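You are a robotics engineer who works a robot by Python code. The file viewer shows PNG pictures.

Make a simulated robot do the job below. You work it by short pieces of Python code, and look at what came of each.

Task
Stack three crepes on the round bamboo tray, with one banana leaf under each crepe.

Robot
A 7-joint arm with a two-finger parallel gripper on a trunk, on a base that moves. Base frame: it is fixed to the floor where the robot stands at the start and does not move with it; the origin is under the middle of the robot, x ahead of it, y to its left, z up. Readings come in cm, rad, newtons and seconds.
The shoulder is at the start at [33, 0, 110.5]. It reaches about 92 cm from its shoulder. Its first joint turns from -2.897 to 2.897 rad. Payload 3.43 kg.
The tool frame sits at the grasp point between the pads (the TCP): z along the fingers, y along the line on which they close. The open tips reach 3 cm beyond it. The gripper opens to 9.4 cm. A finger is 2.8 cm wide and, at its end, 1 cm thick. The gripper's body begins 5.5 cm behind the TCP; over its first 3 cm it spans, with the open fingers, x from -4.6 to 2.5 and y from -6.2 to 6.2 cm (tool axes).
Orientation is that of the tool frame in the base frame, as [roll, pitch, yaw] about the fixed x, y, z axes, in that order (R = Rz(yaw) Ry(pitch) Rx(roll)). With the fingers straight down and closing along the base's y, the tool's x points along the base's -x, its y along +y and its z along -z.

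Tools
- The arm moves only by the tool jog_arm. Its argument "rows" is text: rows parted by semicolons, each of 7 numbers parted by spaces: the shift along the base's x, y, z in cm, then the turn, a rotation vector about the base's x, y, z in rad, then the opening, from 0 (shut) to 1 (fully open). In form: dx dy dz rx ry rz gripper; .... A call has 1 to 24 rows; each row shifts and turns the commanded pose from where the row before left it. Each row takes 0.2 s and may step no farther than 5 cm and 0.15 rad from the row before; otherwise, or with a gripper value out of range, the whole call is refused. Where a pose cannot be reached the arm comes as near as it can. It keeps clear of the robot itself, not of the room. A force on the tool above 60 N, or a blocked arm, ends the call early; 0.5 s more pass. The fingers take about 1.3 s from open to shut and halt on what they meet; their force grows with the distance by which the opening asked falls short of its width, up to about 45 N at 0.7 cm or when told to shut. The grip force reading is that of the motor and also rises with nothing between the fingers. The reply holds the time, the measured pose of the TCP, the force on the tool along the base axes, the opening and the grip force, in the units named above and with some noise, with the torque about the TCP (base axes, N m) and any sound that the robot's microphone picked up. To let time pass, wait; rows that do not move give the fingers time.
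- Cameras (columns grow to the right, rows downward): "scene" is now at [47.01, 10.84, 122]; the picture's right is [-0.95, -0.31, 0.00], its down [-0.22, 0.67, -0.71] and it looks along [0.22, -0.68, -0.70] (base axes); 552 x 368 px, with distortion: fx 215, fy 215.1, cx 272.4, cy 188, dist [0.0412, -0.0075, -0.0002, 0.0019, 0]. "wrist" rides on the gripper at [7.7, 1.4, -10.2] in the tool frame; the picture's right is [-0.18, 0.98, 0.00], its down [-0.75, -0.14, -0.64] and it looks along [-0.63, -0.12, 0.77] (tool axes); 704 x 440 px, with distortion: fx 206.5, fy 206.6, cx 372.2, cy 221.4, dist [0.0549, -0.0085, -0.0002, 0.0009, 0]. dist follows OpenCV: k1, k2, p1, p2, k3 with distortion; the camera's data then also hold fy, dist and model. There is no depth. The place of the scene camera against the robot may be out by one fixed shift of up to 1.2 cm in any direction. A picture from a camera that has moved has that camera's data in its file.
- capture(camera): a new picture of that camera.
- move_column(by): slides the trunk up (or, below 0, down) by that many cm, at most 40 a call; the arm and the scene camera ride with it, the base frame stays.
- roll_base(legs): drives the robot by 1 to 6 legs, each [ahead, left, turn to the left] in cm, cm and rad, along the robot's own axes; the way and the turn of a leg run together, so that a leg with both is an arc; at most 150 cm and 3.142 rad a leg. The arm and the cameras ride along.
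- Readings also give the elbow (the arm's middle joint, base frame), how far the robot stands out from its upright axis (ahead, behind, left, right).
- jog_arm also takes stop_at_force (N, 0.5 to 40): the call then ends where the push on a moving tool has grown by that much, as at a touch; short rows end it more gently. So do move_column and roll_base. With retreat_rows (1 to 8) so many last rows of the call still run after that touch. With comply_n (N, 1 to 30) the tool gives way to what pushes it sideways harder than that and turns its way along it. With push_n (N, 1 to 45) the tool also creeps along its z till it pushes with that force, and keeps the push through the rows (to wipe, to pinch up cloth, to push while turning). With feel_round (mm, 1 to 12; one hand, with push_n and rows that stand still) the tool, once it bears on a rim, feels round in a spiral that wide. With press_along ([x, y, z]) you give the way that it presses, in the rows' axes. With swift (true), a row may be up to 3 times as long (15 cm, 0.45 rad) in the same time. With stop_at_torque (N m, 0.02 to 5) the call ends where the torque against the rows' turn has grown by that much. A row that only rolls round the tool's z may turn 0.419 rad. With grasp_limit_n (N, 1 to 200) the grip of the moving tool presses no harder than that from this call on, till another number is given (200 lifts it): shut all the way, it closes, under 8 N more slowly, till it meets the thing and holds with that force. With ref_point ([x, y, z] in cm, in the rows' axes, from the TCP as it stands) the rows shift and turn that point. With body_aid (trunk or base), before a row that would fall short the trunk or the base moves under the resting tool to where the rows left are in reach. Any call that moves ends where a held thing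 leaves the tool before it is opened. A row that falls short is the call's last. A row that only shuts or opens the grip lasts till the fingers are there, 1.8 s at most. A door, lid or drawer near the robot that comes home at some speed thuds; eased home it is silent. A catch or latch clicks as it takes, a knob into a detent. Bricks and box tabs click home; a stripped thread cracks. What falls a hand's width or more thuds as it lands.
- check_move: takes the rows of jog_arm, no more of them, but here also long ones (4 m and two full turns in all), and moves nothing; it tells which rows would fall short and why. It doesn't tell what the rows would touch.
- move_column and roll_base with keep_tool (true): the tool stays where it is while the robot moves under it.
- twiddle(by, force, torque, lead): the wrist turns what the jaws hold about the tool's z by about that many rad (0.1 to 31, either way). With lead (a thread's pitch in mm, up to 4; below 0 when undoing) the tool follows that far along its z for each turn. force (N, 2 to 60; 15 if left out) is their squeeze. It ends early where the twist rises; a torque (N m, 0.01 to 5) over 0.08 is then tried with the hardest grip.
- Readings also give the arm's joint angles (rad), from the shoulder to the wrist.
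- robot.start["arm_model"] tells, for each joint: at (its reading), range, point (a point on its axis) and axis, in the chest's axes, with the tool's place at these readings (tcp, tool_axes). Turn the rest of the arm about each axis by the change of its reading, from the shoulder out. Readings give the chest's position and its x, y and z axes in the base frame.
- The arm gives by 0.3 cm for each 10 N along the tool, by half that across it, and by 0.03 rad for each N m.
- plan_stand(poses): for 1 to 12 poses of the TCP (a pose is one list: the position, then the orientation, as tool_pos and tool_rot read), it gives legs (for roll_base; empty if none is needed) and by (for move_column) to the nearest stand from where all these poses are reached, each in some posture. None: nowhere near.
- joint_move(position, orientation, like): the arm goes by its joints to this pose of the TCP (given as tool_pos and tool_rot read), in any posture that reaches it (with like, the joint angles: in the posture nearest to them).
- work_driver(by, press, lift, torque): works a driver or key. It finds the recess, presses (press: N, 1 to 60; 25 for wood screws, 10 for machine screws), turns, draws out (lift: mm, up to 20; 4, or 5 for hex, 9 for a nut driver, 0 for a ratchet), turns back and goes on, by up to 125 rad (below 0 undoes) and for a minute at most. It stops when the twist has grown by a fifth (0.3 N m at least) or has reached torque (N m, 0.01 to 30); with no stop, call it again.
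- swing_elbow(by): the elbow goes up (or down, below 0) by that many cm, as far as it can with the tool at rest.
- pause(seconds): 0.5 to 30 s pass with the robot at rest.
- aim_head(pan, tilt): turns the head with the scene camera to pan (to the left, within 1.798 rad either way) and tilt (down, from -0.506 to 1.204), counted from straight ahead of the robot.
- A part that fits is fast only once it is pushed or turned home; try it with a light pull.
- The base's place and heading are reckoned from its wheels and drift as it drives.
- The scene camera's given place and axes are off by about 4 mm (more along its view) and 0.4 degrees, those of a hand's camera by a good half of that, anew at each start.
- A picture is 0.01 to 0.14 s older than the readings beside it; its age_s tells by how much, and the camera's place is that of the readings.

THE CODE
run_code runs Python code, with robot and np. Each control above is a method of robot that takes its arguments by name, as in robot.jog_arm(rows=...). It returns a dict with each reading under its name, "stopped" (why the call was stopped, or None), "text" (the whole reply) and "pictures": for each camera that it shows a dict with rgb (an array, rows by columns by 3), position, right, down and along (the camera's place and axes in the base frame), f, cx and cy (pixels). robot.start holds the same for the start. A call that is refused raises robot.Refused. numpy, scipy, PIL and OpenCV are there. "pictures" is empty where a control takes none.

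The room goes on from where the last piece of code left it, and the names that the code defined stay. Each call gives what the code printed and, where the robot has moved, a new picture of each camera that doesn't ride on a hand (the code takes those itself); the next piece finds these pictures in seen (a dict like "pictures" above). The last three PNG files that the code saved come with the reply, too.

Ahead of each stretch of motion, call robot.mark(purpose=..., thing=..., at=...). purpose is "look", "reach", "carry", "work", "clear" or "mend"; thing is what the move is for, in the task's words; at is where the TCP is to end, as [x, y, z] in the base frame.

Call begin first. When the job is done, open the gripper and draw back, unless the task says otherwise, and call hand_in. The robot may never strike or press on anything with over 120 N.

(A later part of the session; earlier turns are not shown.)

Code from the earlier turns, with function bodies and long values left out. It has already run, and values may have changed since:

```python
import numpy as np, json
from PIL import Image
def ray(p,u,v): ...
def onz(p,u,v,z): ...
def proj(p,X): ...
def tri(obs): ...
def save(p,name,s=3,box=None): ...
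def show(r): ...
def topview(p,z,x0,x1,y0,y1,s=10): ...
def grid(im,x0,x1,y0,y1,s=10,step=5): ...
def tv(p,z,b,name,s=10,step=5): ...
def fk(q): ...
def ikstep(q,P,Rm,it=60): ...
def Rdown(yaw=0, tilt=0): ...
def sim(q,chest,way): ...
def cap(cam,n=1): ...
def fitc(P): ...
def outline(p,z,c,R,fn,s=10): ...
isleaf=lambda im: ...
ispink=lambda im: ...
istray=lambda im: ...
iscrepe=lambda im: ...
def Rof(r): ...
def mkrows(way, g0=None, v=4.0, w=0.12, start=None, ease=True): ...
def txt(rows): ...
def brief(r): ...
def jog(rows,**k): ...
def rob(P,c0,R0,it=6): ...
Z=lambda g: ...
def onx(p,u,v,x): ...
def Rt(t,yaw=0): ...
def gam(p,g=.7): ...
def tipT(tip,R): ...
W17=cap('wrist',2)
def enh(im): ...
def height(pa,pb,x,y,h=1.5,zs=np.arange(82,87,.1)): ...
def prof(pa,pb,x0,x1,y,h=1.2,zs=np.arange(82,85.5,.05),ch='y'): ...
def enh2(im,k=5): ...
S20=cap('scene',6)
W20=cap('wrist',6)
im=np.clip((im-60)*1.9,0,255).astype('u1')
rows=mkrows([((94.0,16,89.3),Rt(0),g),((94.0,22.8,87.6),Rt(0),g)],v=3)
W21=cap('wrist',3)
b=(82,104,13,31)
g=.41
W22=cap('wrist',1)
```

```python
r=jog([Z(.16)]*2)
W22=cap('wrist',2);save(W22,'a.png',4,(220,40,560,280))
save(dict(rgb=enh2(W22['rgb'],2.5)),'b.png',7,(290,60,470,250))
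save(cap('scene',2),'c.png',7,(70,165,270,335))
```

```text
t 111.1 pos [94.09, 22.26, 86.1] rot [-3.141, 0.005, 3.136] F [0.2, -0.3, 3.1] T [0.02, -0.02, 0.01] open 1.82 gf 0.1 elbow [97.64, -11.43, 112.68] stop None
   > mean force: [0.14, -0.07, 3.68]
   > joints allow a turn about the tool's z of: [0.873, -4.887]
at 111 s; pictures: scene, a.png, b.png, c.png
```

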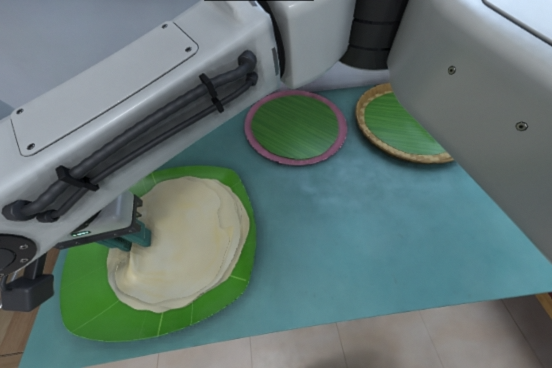

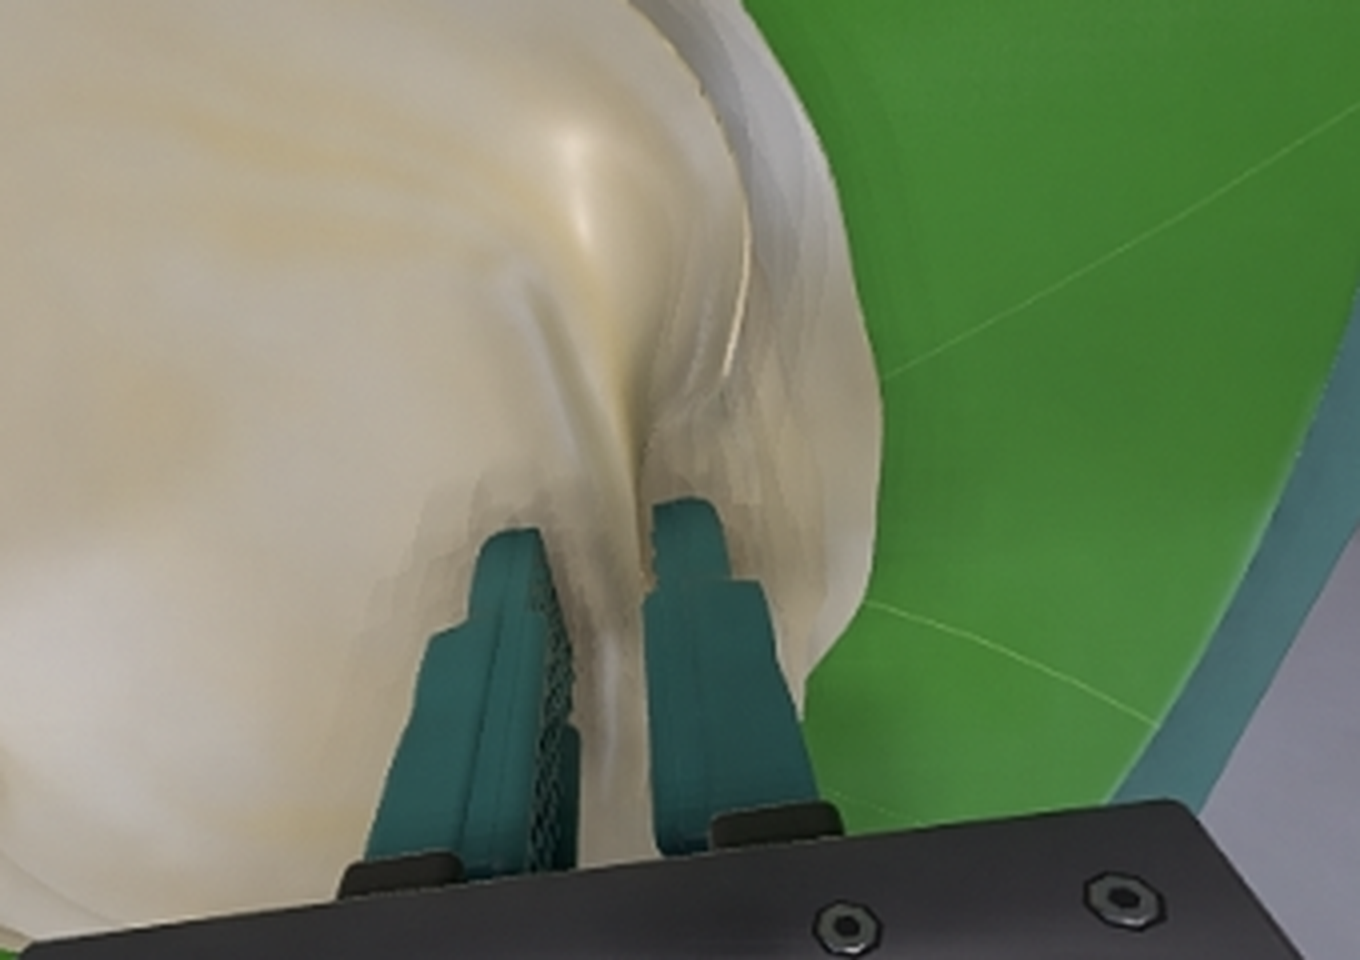

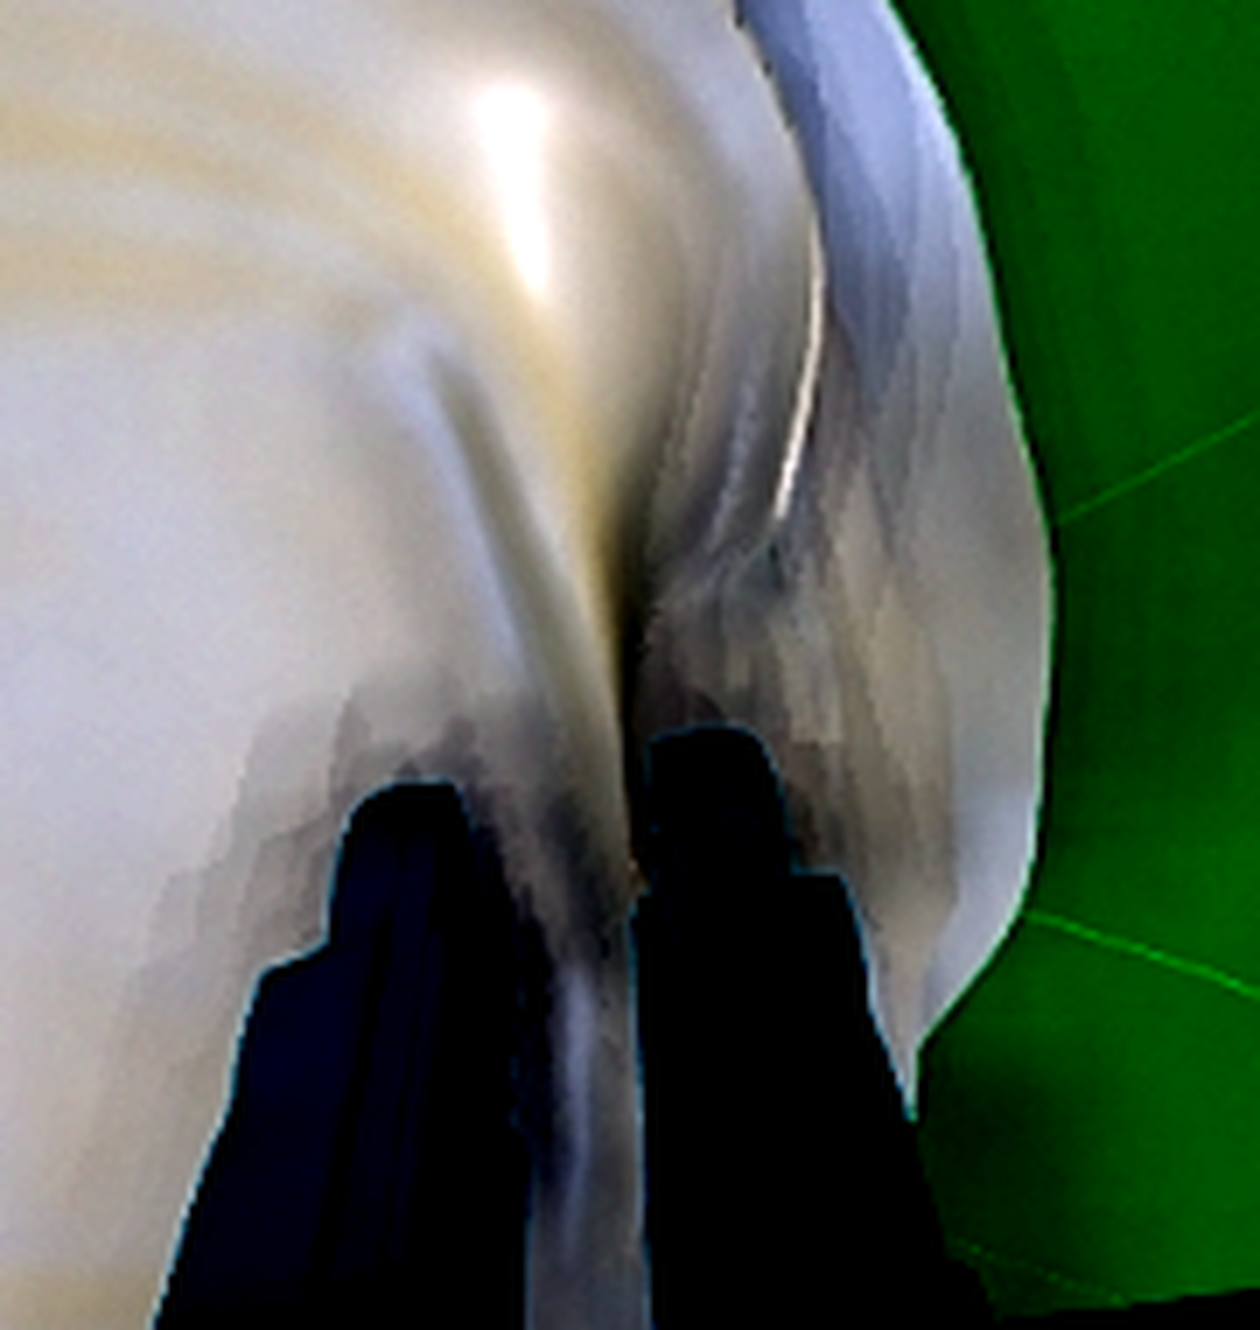

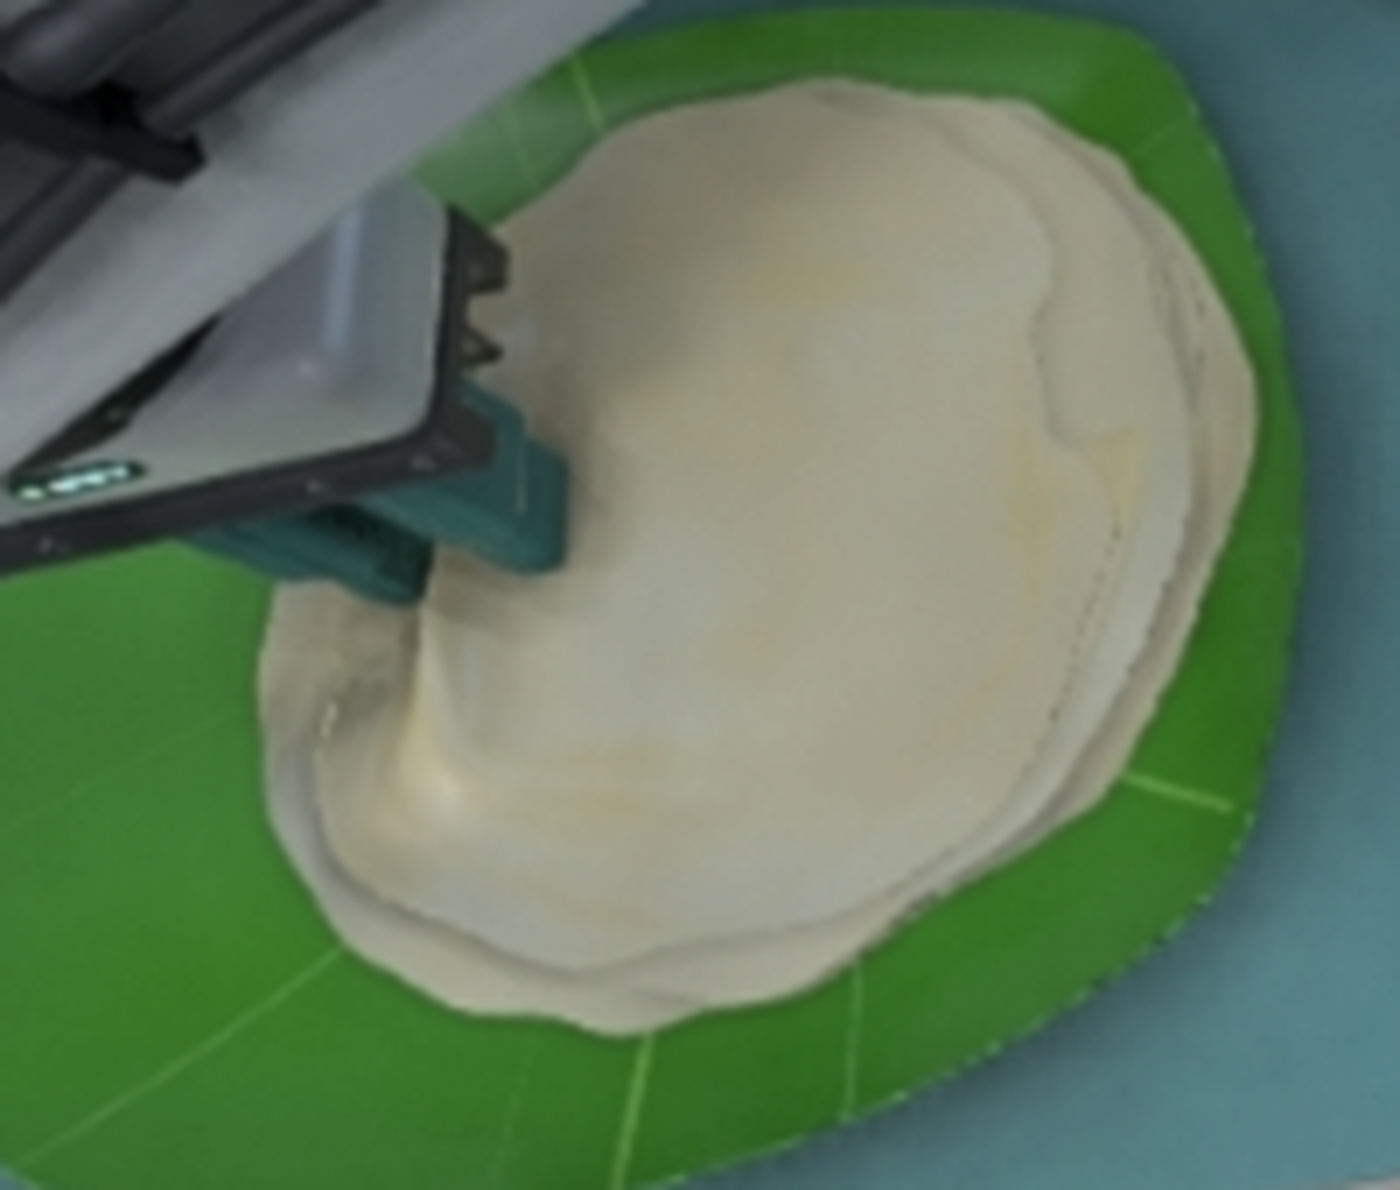

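```python
g=.06
r=jog([Z(g)]*4,grasp_limit_n=5)
W22=cap('wrist',1);save(W22,'a.png',5,(270,60,500,250))
robot.mark(purpose='carry',thing='crepe',at=[108.2,-31.5,86.2])
r=jog(mkrows([((94.3,22.0,88),None,g),((94.8,20.5,92),None,g)],v=1.3))
W23=cap('wrist',1);save(W23,'b.png',2)
save(cap('scene',2),'c.png',6,(50,150,280,335))
```

```text
t 112.6 pos [94.13, 22.11, 86.17] rot [3.14, 0.005, 3.138] F [0.8, 0.1, 4.1] T [0.0, -0.02, 0.03] open 0.49 gf 0.2 elbow [97.65, -11.4, 112.46] stop None
   > mean force: [-0.02, 0.31, 3.63]
   > joints allow a turn about the tool's z of: [0.873, -4.887]
t 114.3 pos [94.81, 20.56, 92.05] rot [-3.141, 0.005, 3.136] F [0.1, 0.9, -0.6] T [0.0, -0.02, -0.03] open 0.49 gf 0.0 elbow [97.2, -13.42, 116.19] stop None
   > joints allow a turn about the tool's z of: [1.047, -4.887]
at 114 s; pictures: scene, a.png, b.png, c.png
```

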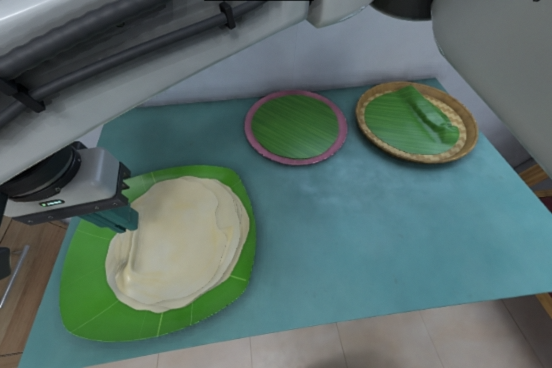

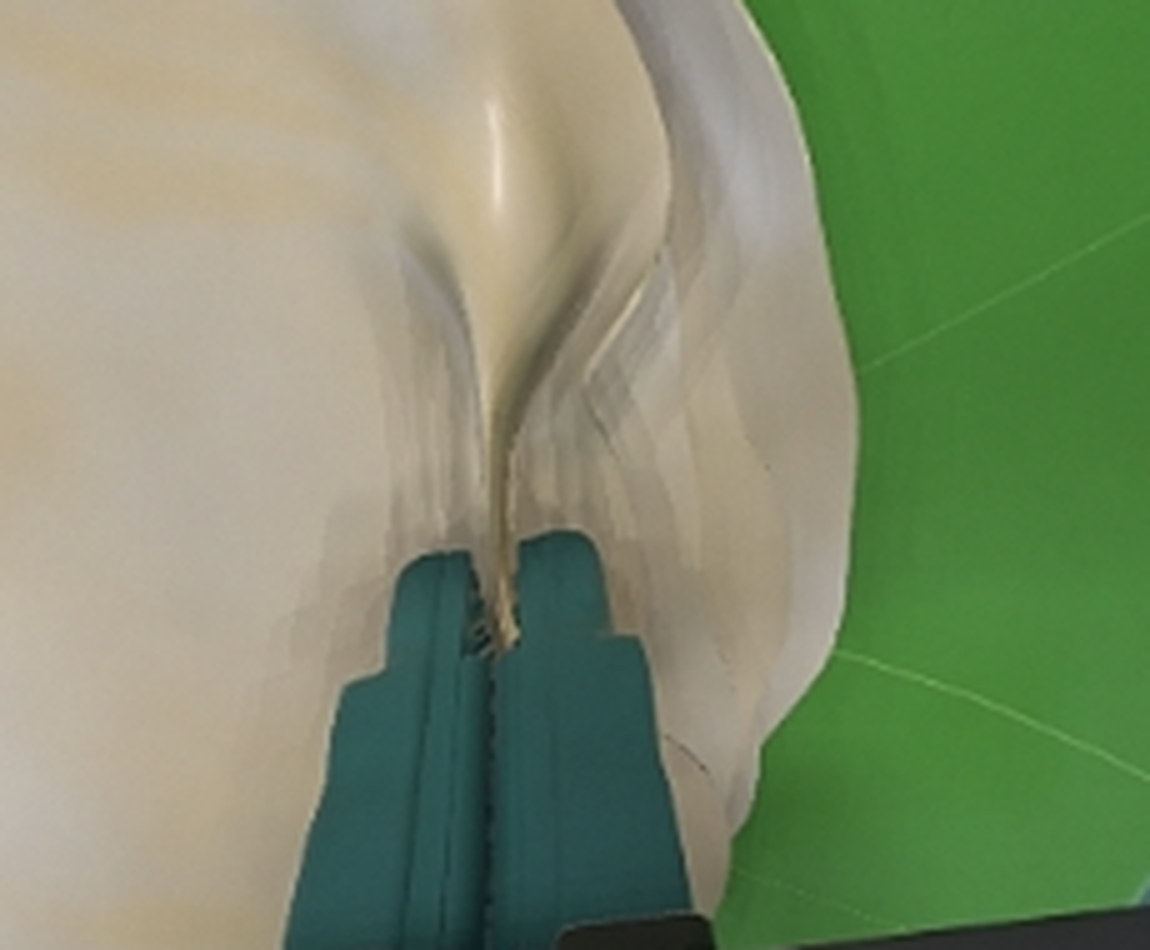

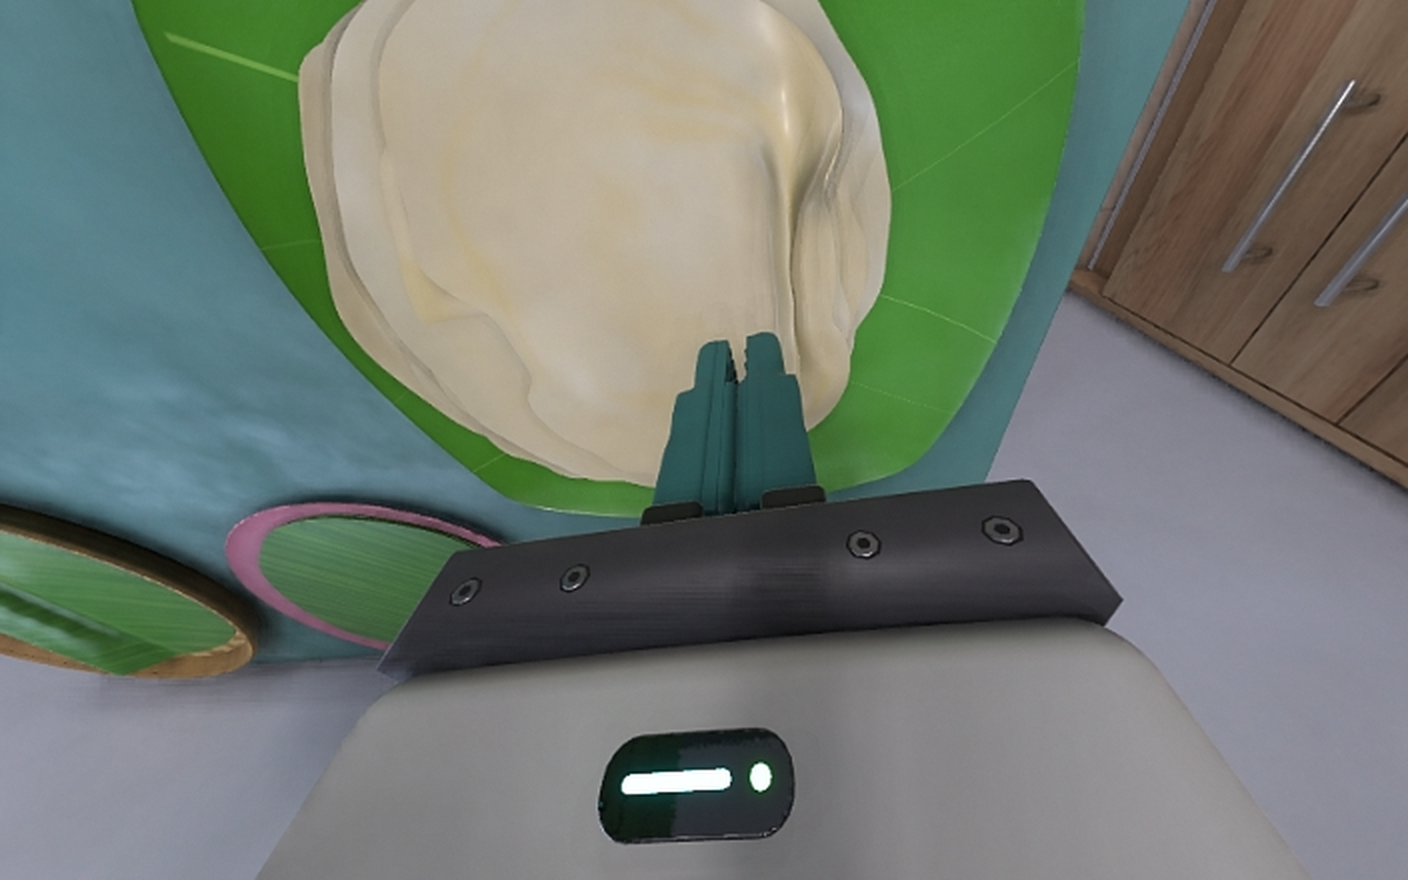

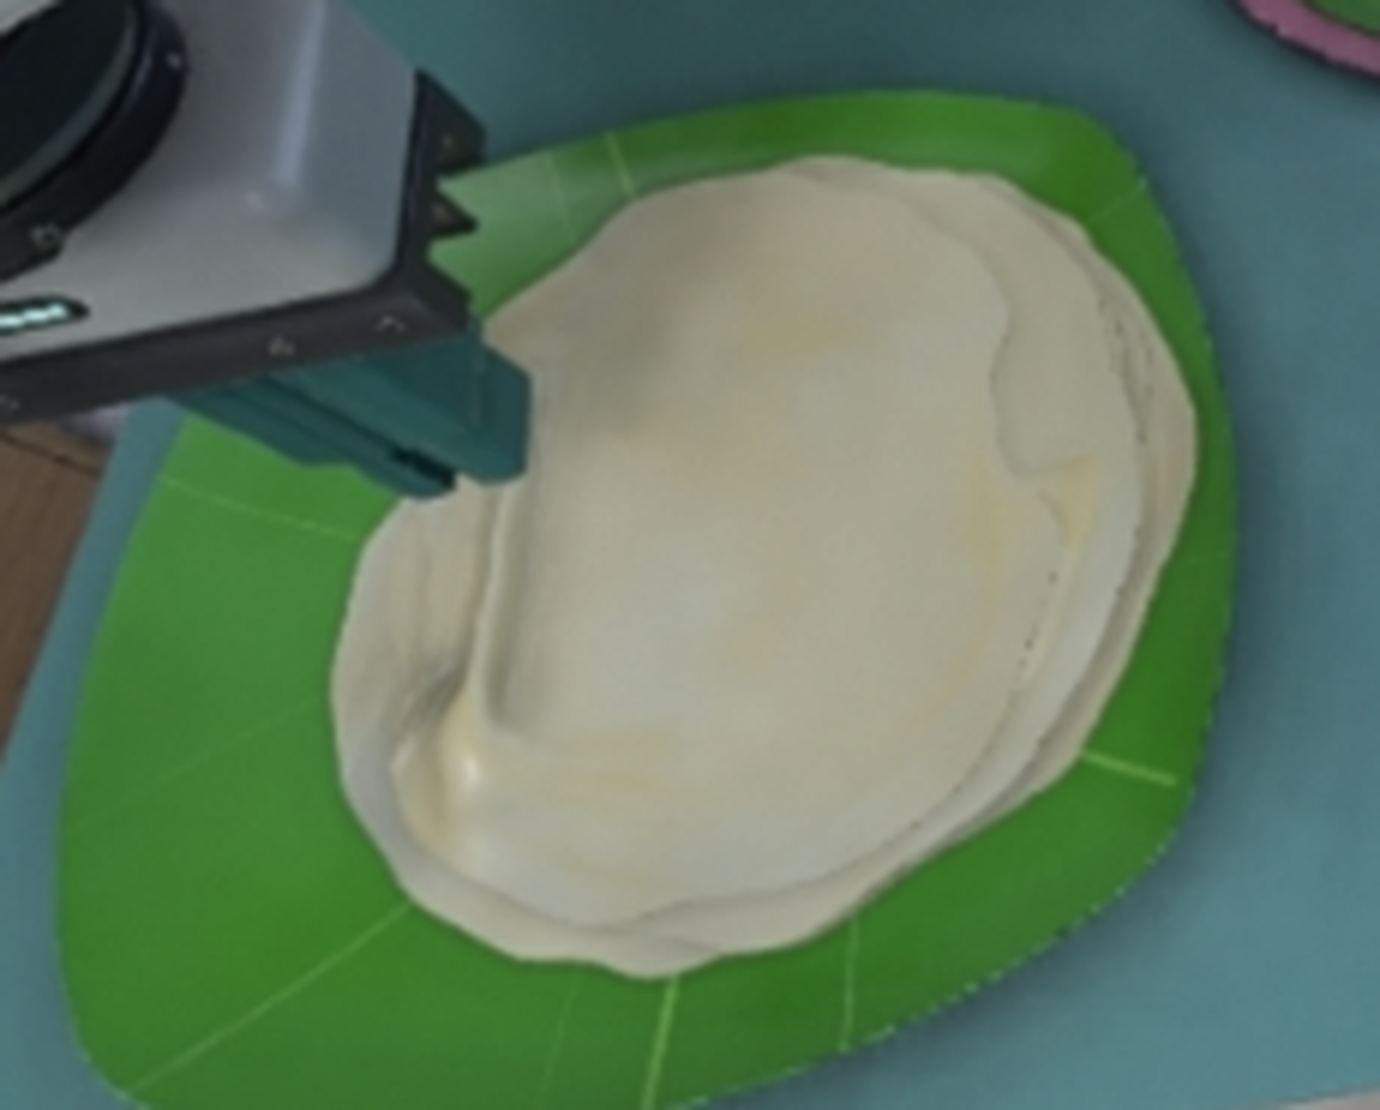

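```python
print([onz(W23,u/2,v/2,z).round(2) for u,v in [(788,230),(790,290),(792,340)] for z in (84.0,84.7)])
robot.mark(purpose='mend',thing='crepe',at=[94.1,22.3,86.35])
g=.22
r=jog(mkrows([((94.2,22.3,88.8),Rt(0),g),((94.1,22.3,86.35),Rt(0),g)],v=1.2))
W22=cap('wrist',1);save(W22,'a.png',5,(270,60,500,250))
r=jog([Z(0)]*2,grasp_limit_n=5)
g=0
robot.mark(purpose='carry',thing='crepe',at=[108.2,-31.5,86.2])
r=jog(mkrows([((94.3,22.0,88),None,g),((94.8,20.5,92),None,g)],v=1.3))
W23=cap('wrist',1);save(W23,'b.png',2)
save(cap('scene',2),'c.png',6,(50,150,280,335))
```

```text
[array([91.53, 23.  , 84.  ]), array([91.36, 22.96, 84.7 ]), array([93.86, 22.81, 84.  ]), array([93.6 , 22.78, 84.7 ]), array([96.19, 22.63, 84.  ]), array([95.84, 22.61, 84.7 ])]
t 116.3 pos [94.07, 22.33, 86.22] rot [-3.141, 0.0, -3.136] F [-0.3, 0.2, -0.1] T [-0.01, 0.02, -0.01] open 2.03 gf 0.5 elbow [97.18, -11.5, 112.67] stop None
   > joints allow a turn about the tool's z of: [1.047, -4.887]
t 118.3 pos [94.1, 22.35, 86.23] rot [-3.141, 0.0, -3.138] F [-0.3, -0.4, 1.4] T [0.03, -0.01, -0.04] open 0.3 gf 6.9 elbow [97.76, -11.18, 112.33] stop None
   > mean force: [0.11, 0.23, 0.1]
   > joints allow a turn about the tool's z of: [1.047, -4.887]
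t 119.9 pos [94.79, 20.44, 92.06] rot [-3.141, 0.0, -3.138] F [0.2, 0.3, -0.4] T [0.02, -0.03, -0.03] open 0.3 gf 6.6 elbow [97.28, -13.58, 116.27] stop None
   > joints allow a turn about the tool's z of: [1.047, -4.887]
at 120 s; pictures: scene, a.png, b.png, c.png
```

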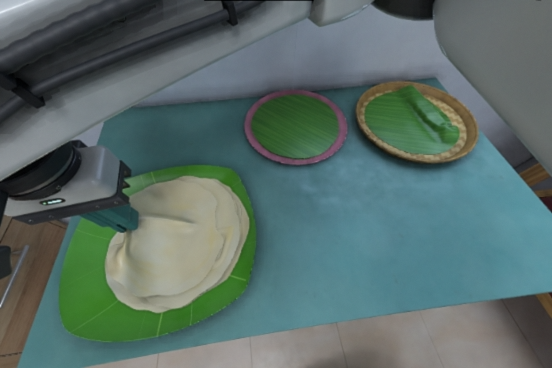

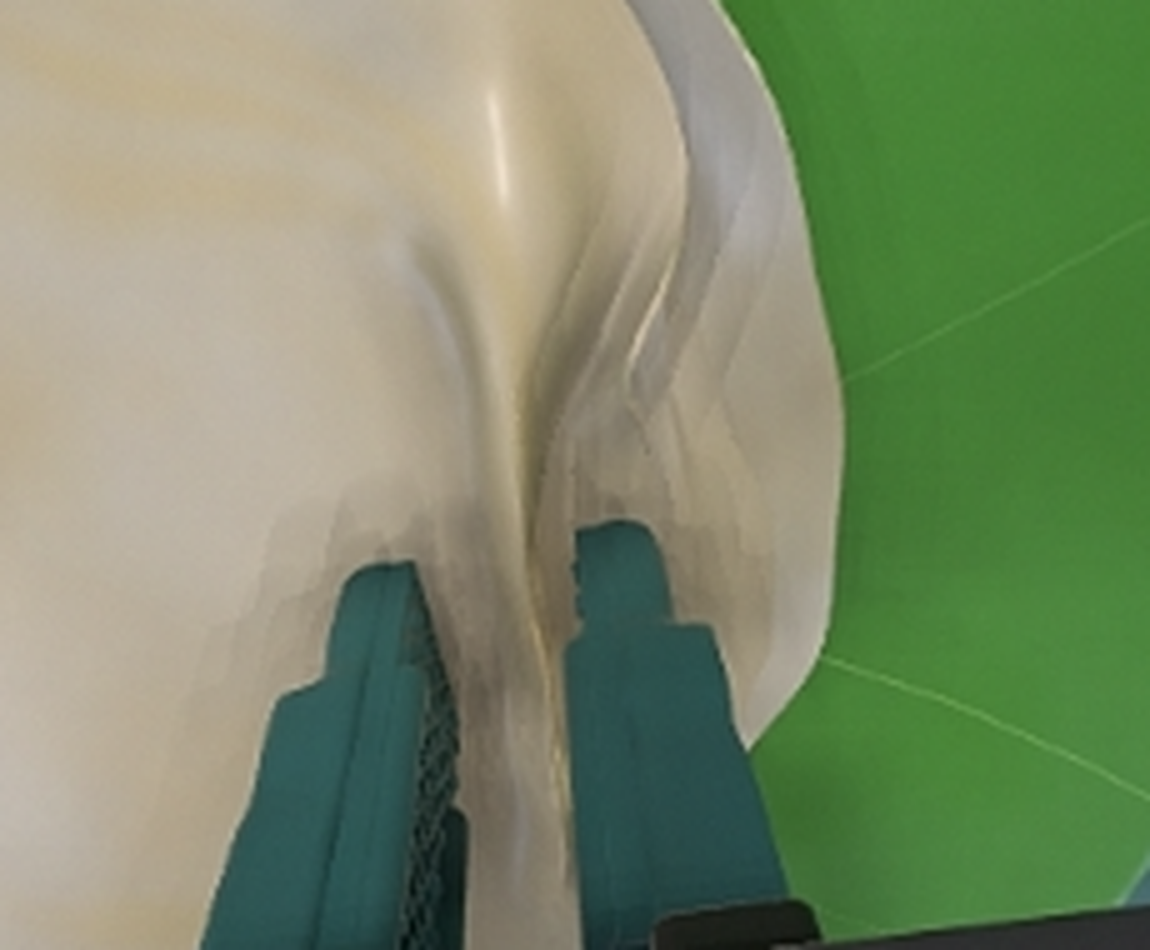

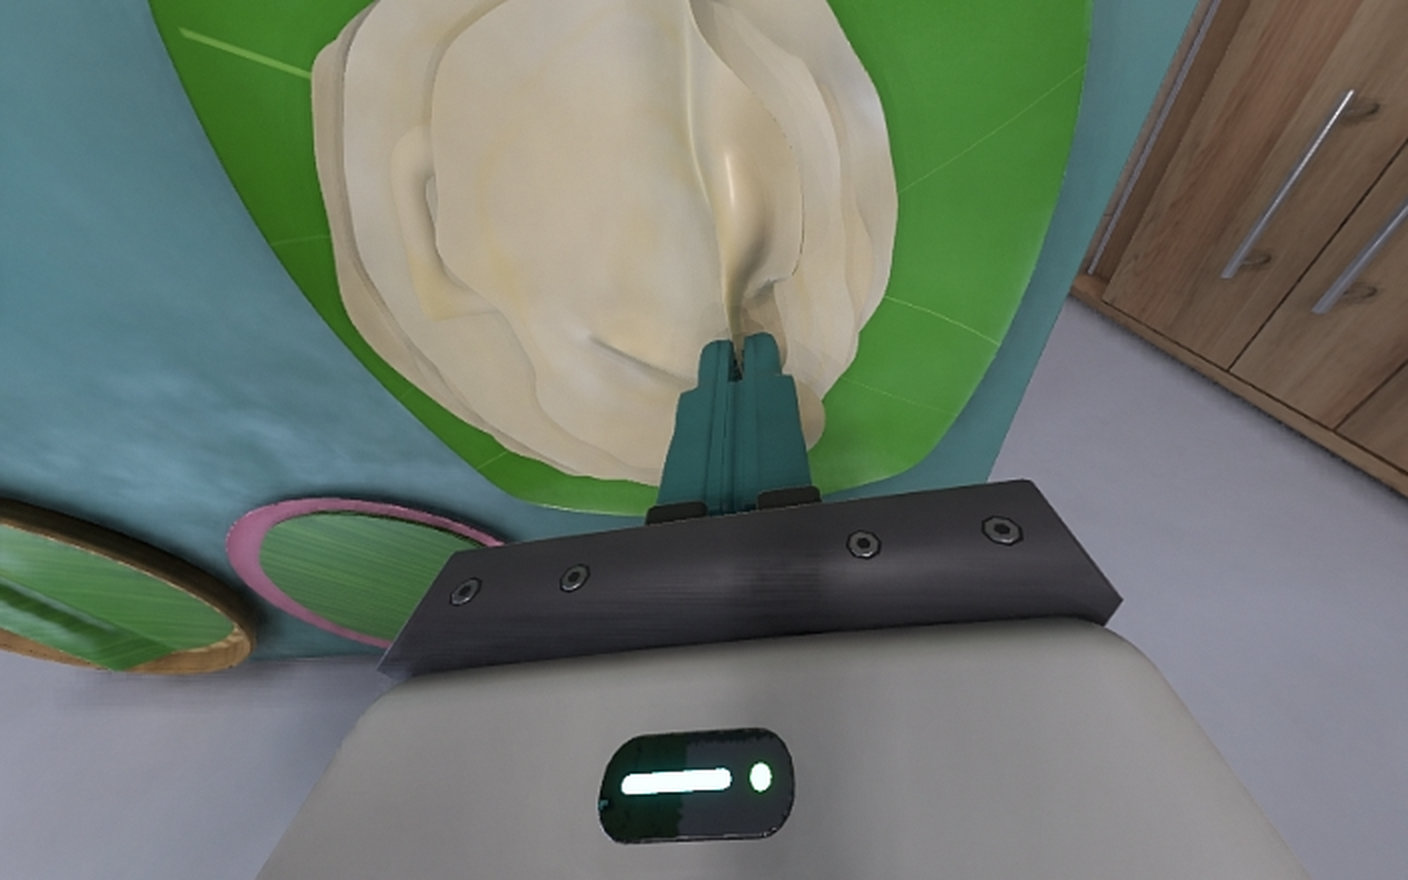

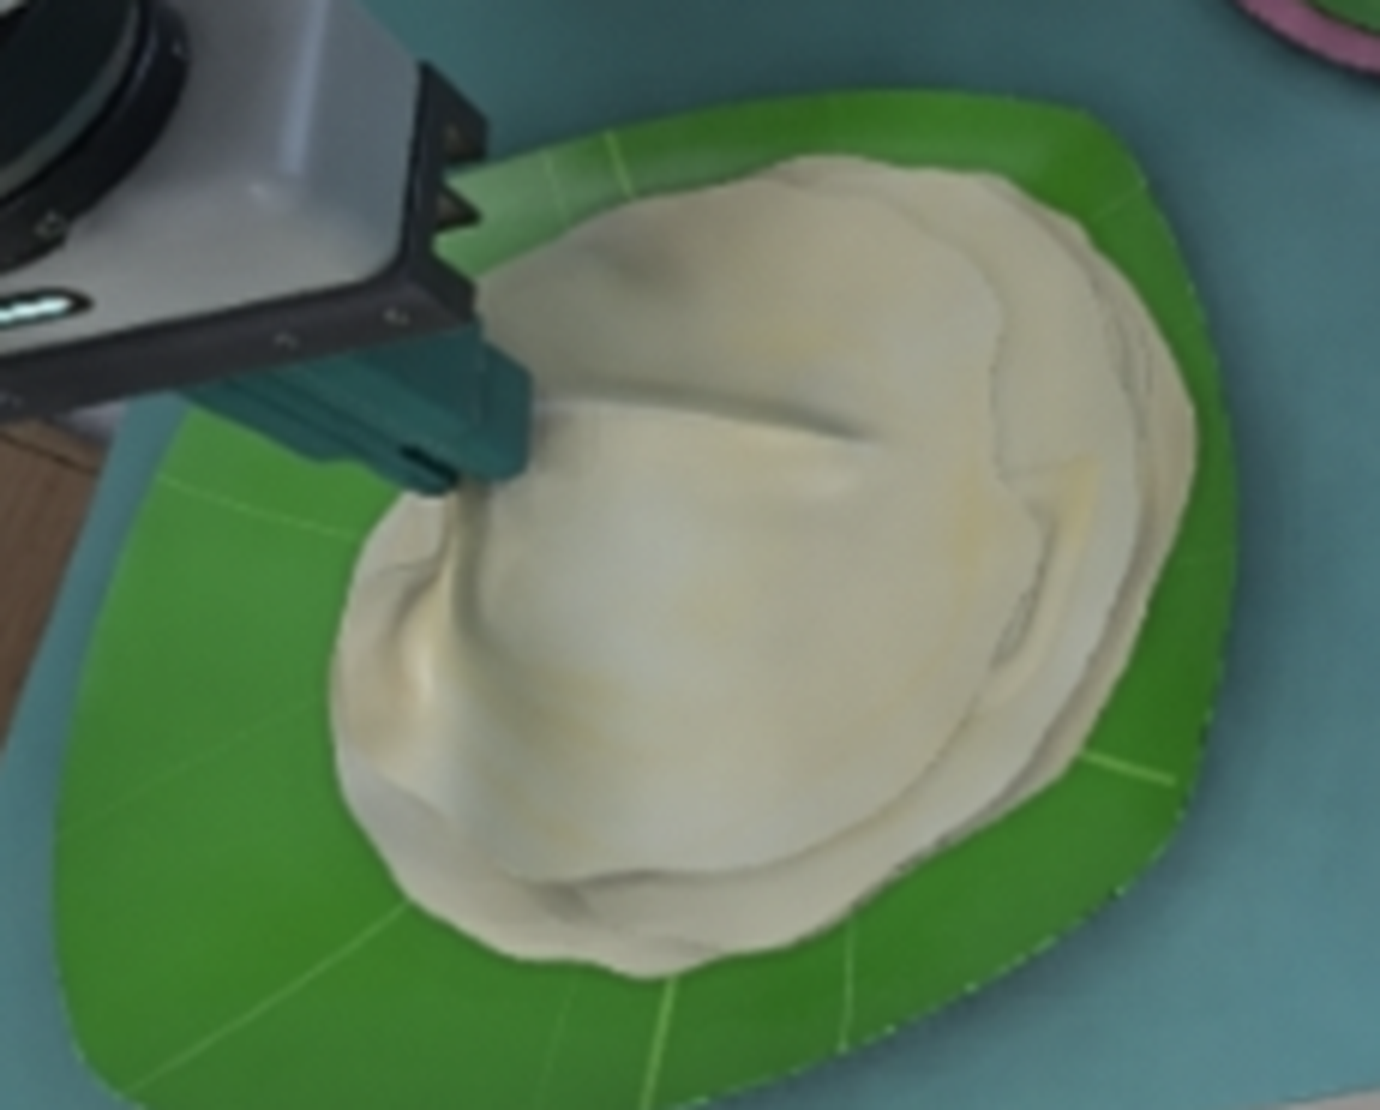

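```python
W23=cap('wrist',8);S23=cap('scene',8)
def con(p,lo=120,k=3): return dict(rgb=np.clip((p['rgb'].astype(float)-lo)*k,0,255).astype('u1'))
save(con(W23,125,3.5),'a.png',8,(160,30,300,210))
save(con(S23,115,4),'b.png',14,(195,185,260,285))
b=(83,103,2,16)
Image.fromarray(np.hstack([grid(topview(dict(p_,rgb=enh2(p_['rgb'],3) if i<2 else con(p_,125,3.5)['rgb']),83.5,*b,36),*b,36,1) for i,p_ in enumerate((W17,W20,W23))])).save('c.png')
```

```text
at 120 s; pictures: a.png, b.png, c.png
```

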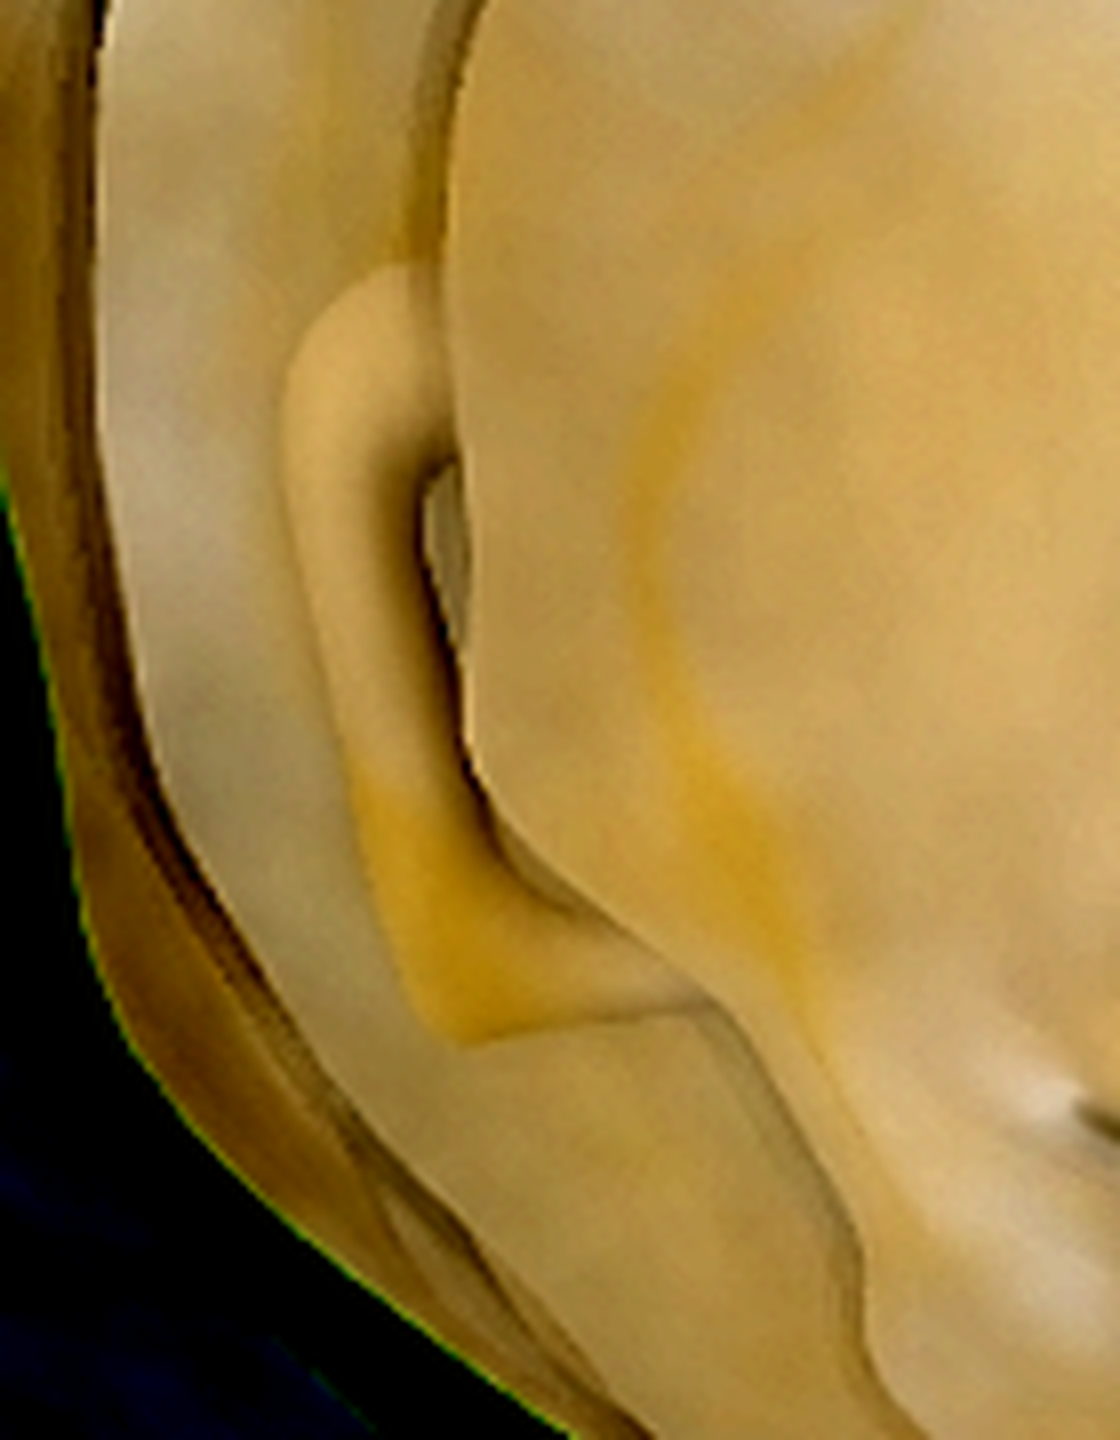

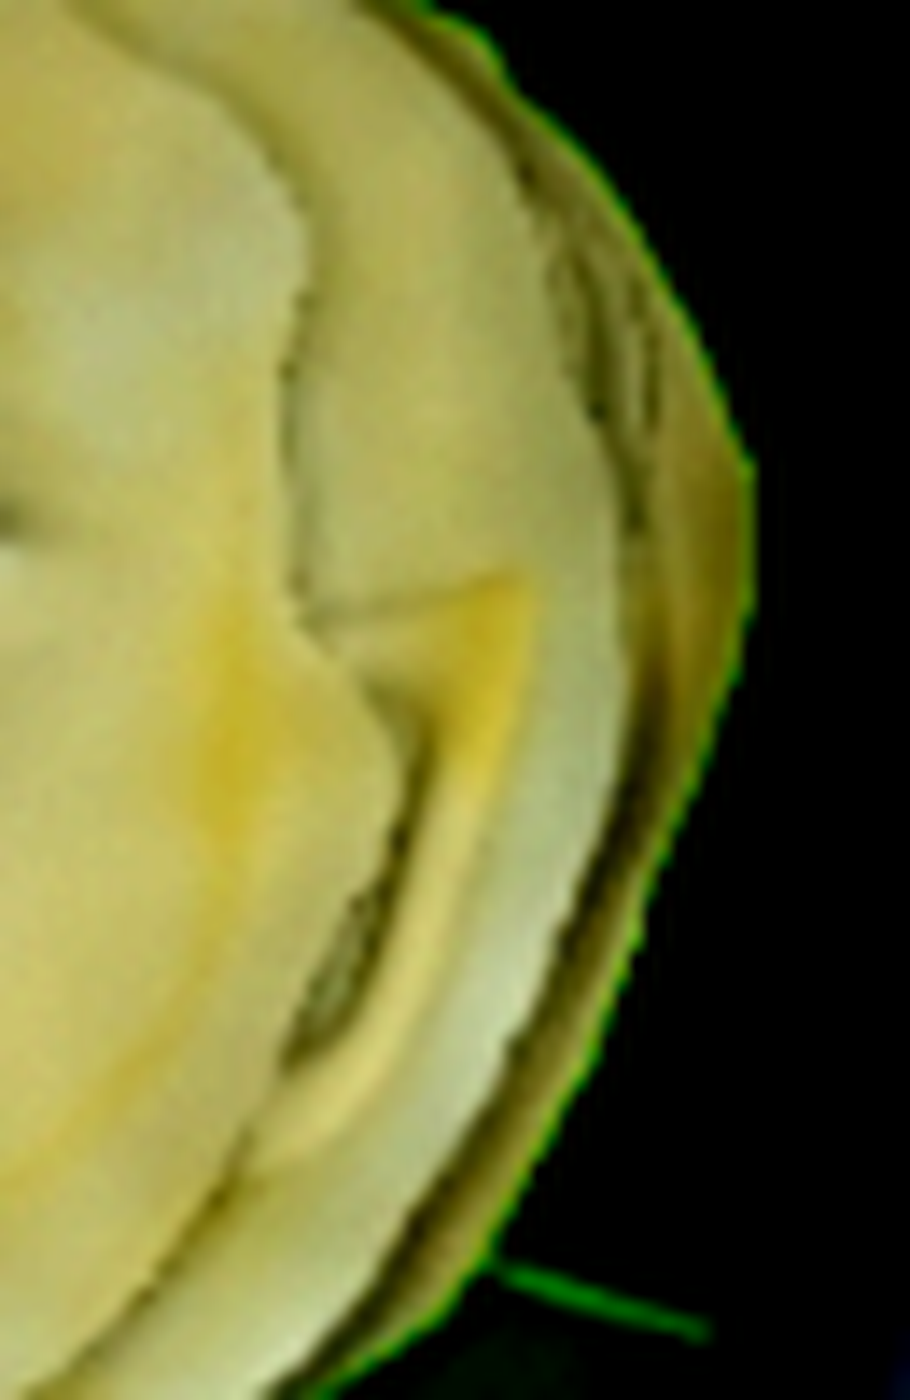

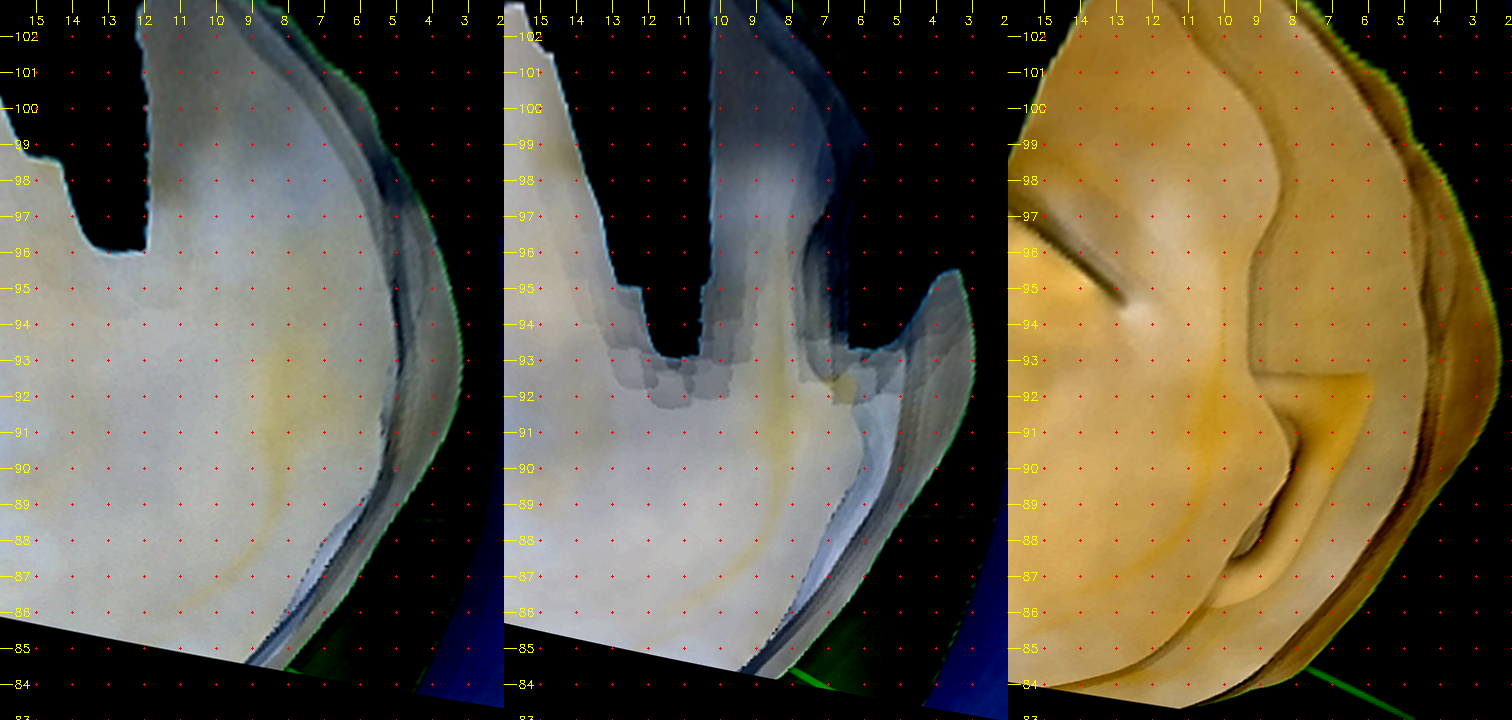

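```python
rows=mkrows([((95.6,17,96.2),None,0),((96.5,13,99.5),None,0)],v=1.8)
print(robot.check_move(rows=txt(rows))['text'])
r=jog(rows)
W24=cap('wrist',2);save(W24,'b.png',2)
S24=cap('scene',2);save(S24,'c.png',6,(50,130,280,335))
```

```text
every row is in reach
t 122.0 pos [96.31, 12.93, 99.57] rot [-3.141, 0.0, -3.138] F [0.2, 0.2, 0.5] T [0.0, 0.0, 0.0] open 0.3 gf 6.5 elbow [96.0, -21.33, 120.03] stop None
   > joints allow a turn about the tool's z of: [1.222, -4.887]
at 124 s; pictures: scene, b.png, c.png
```

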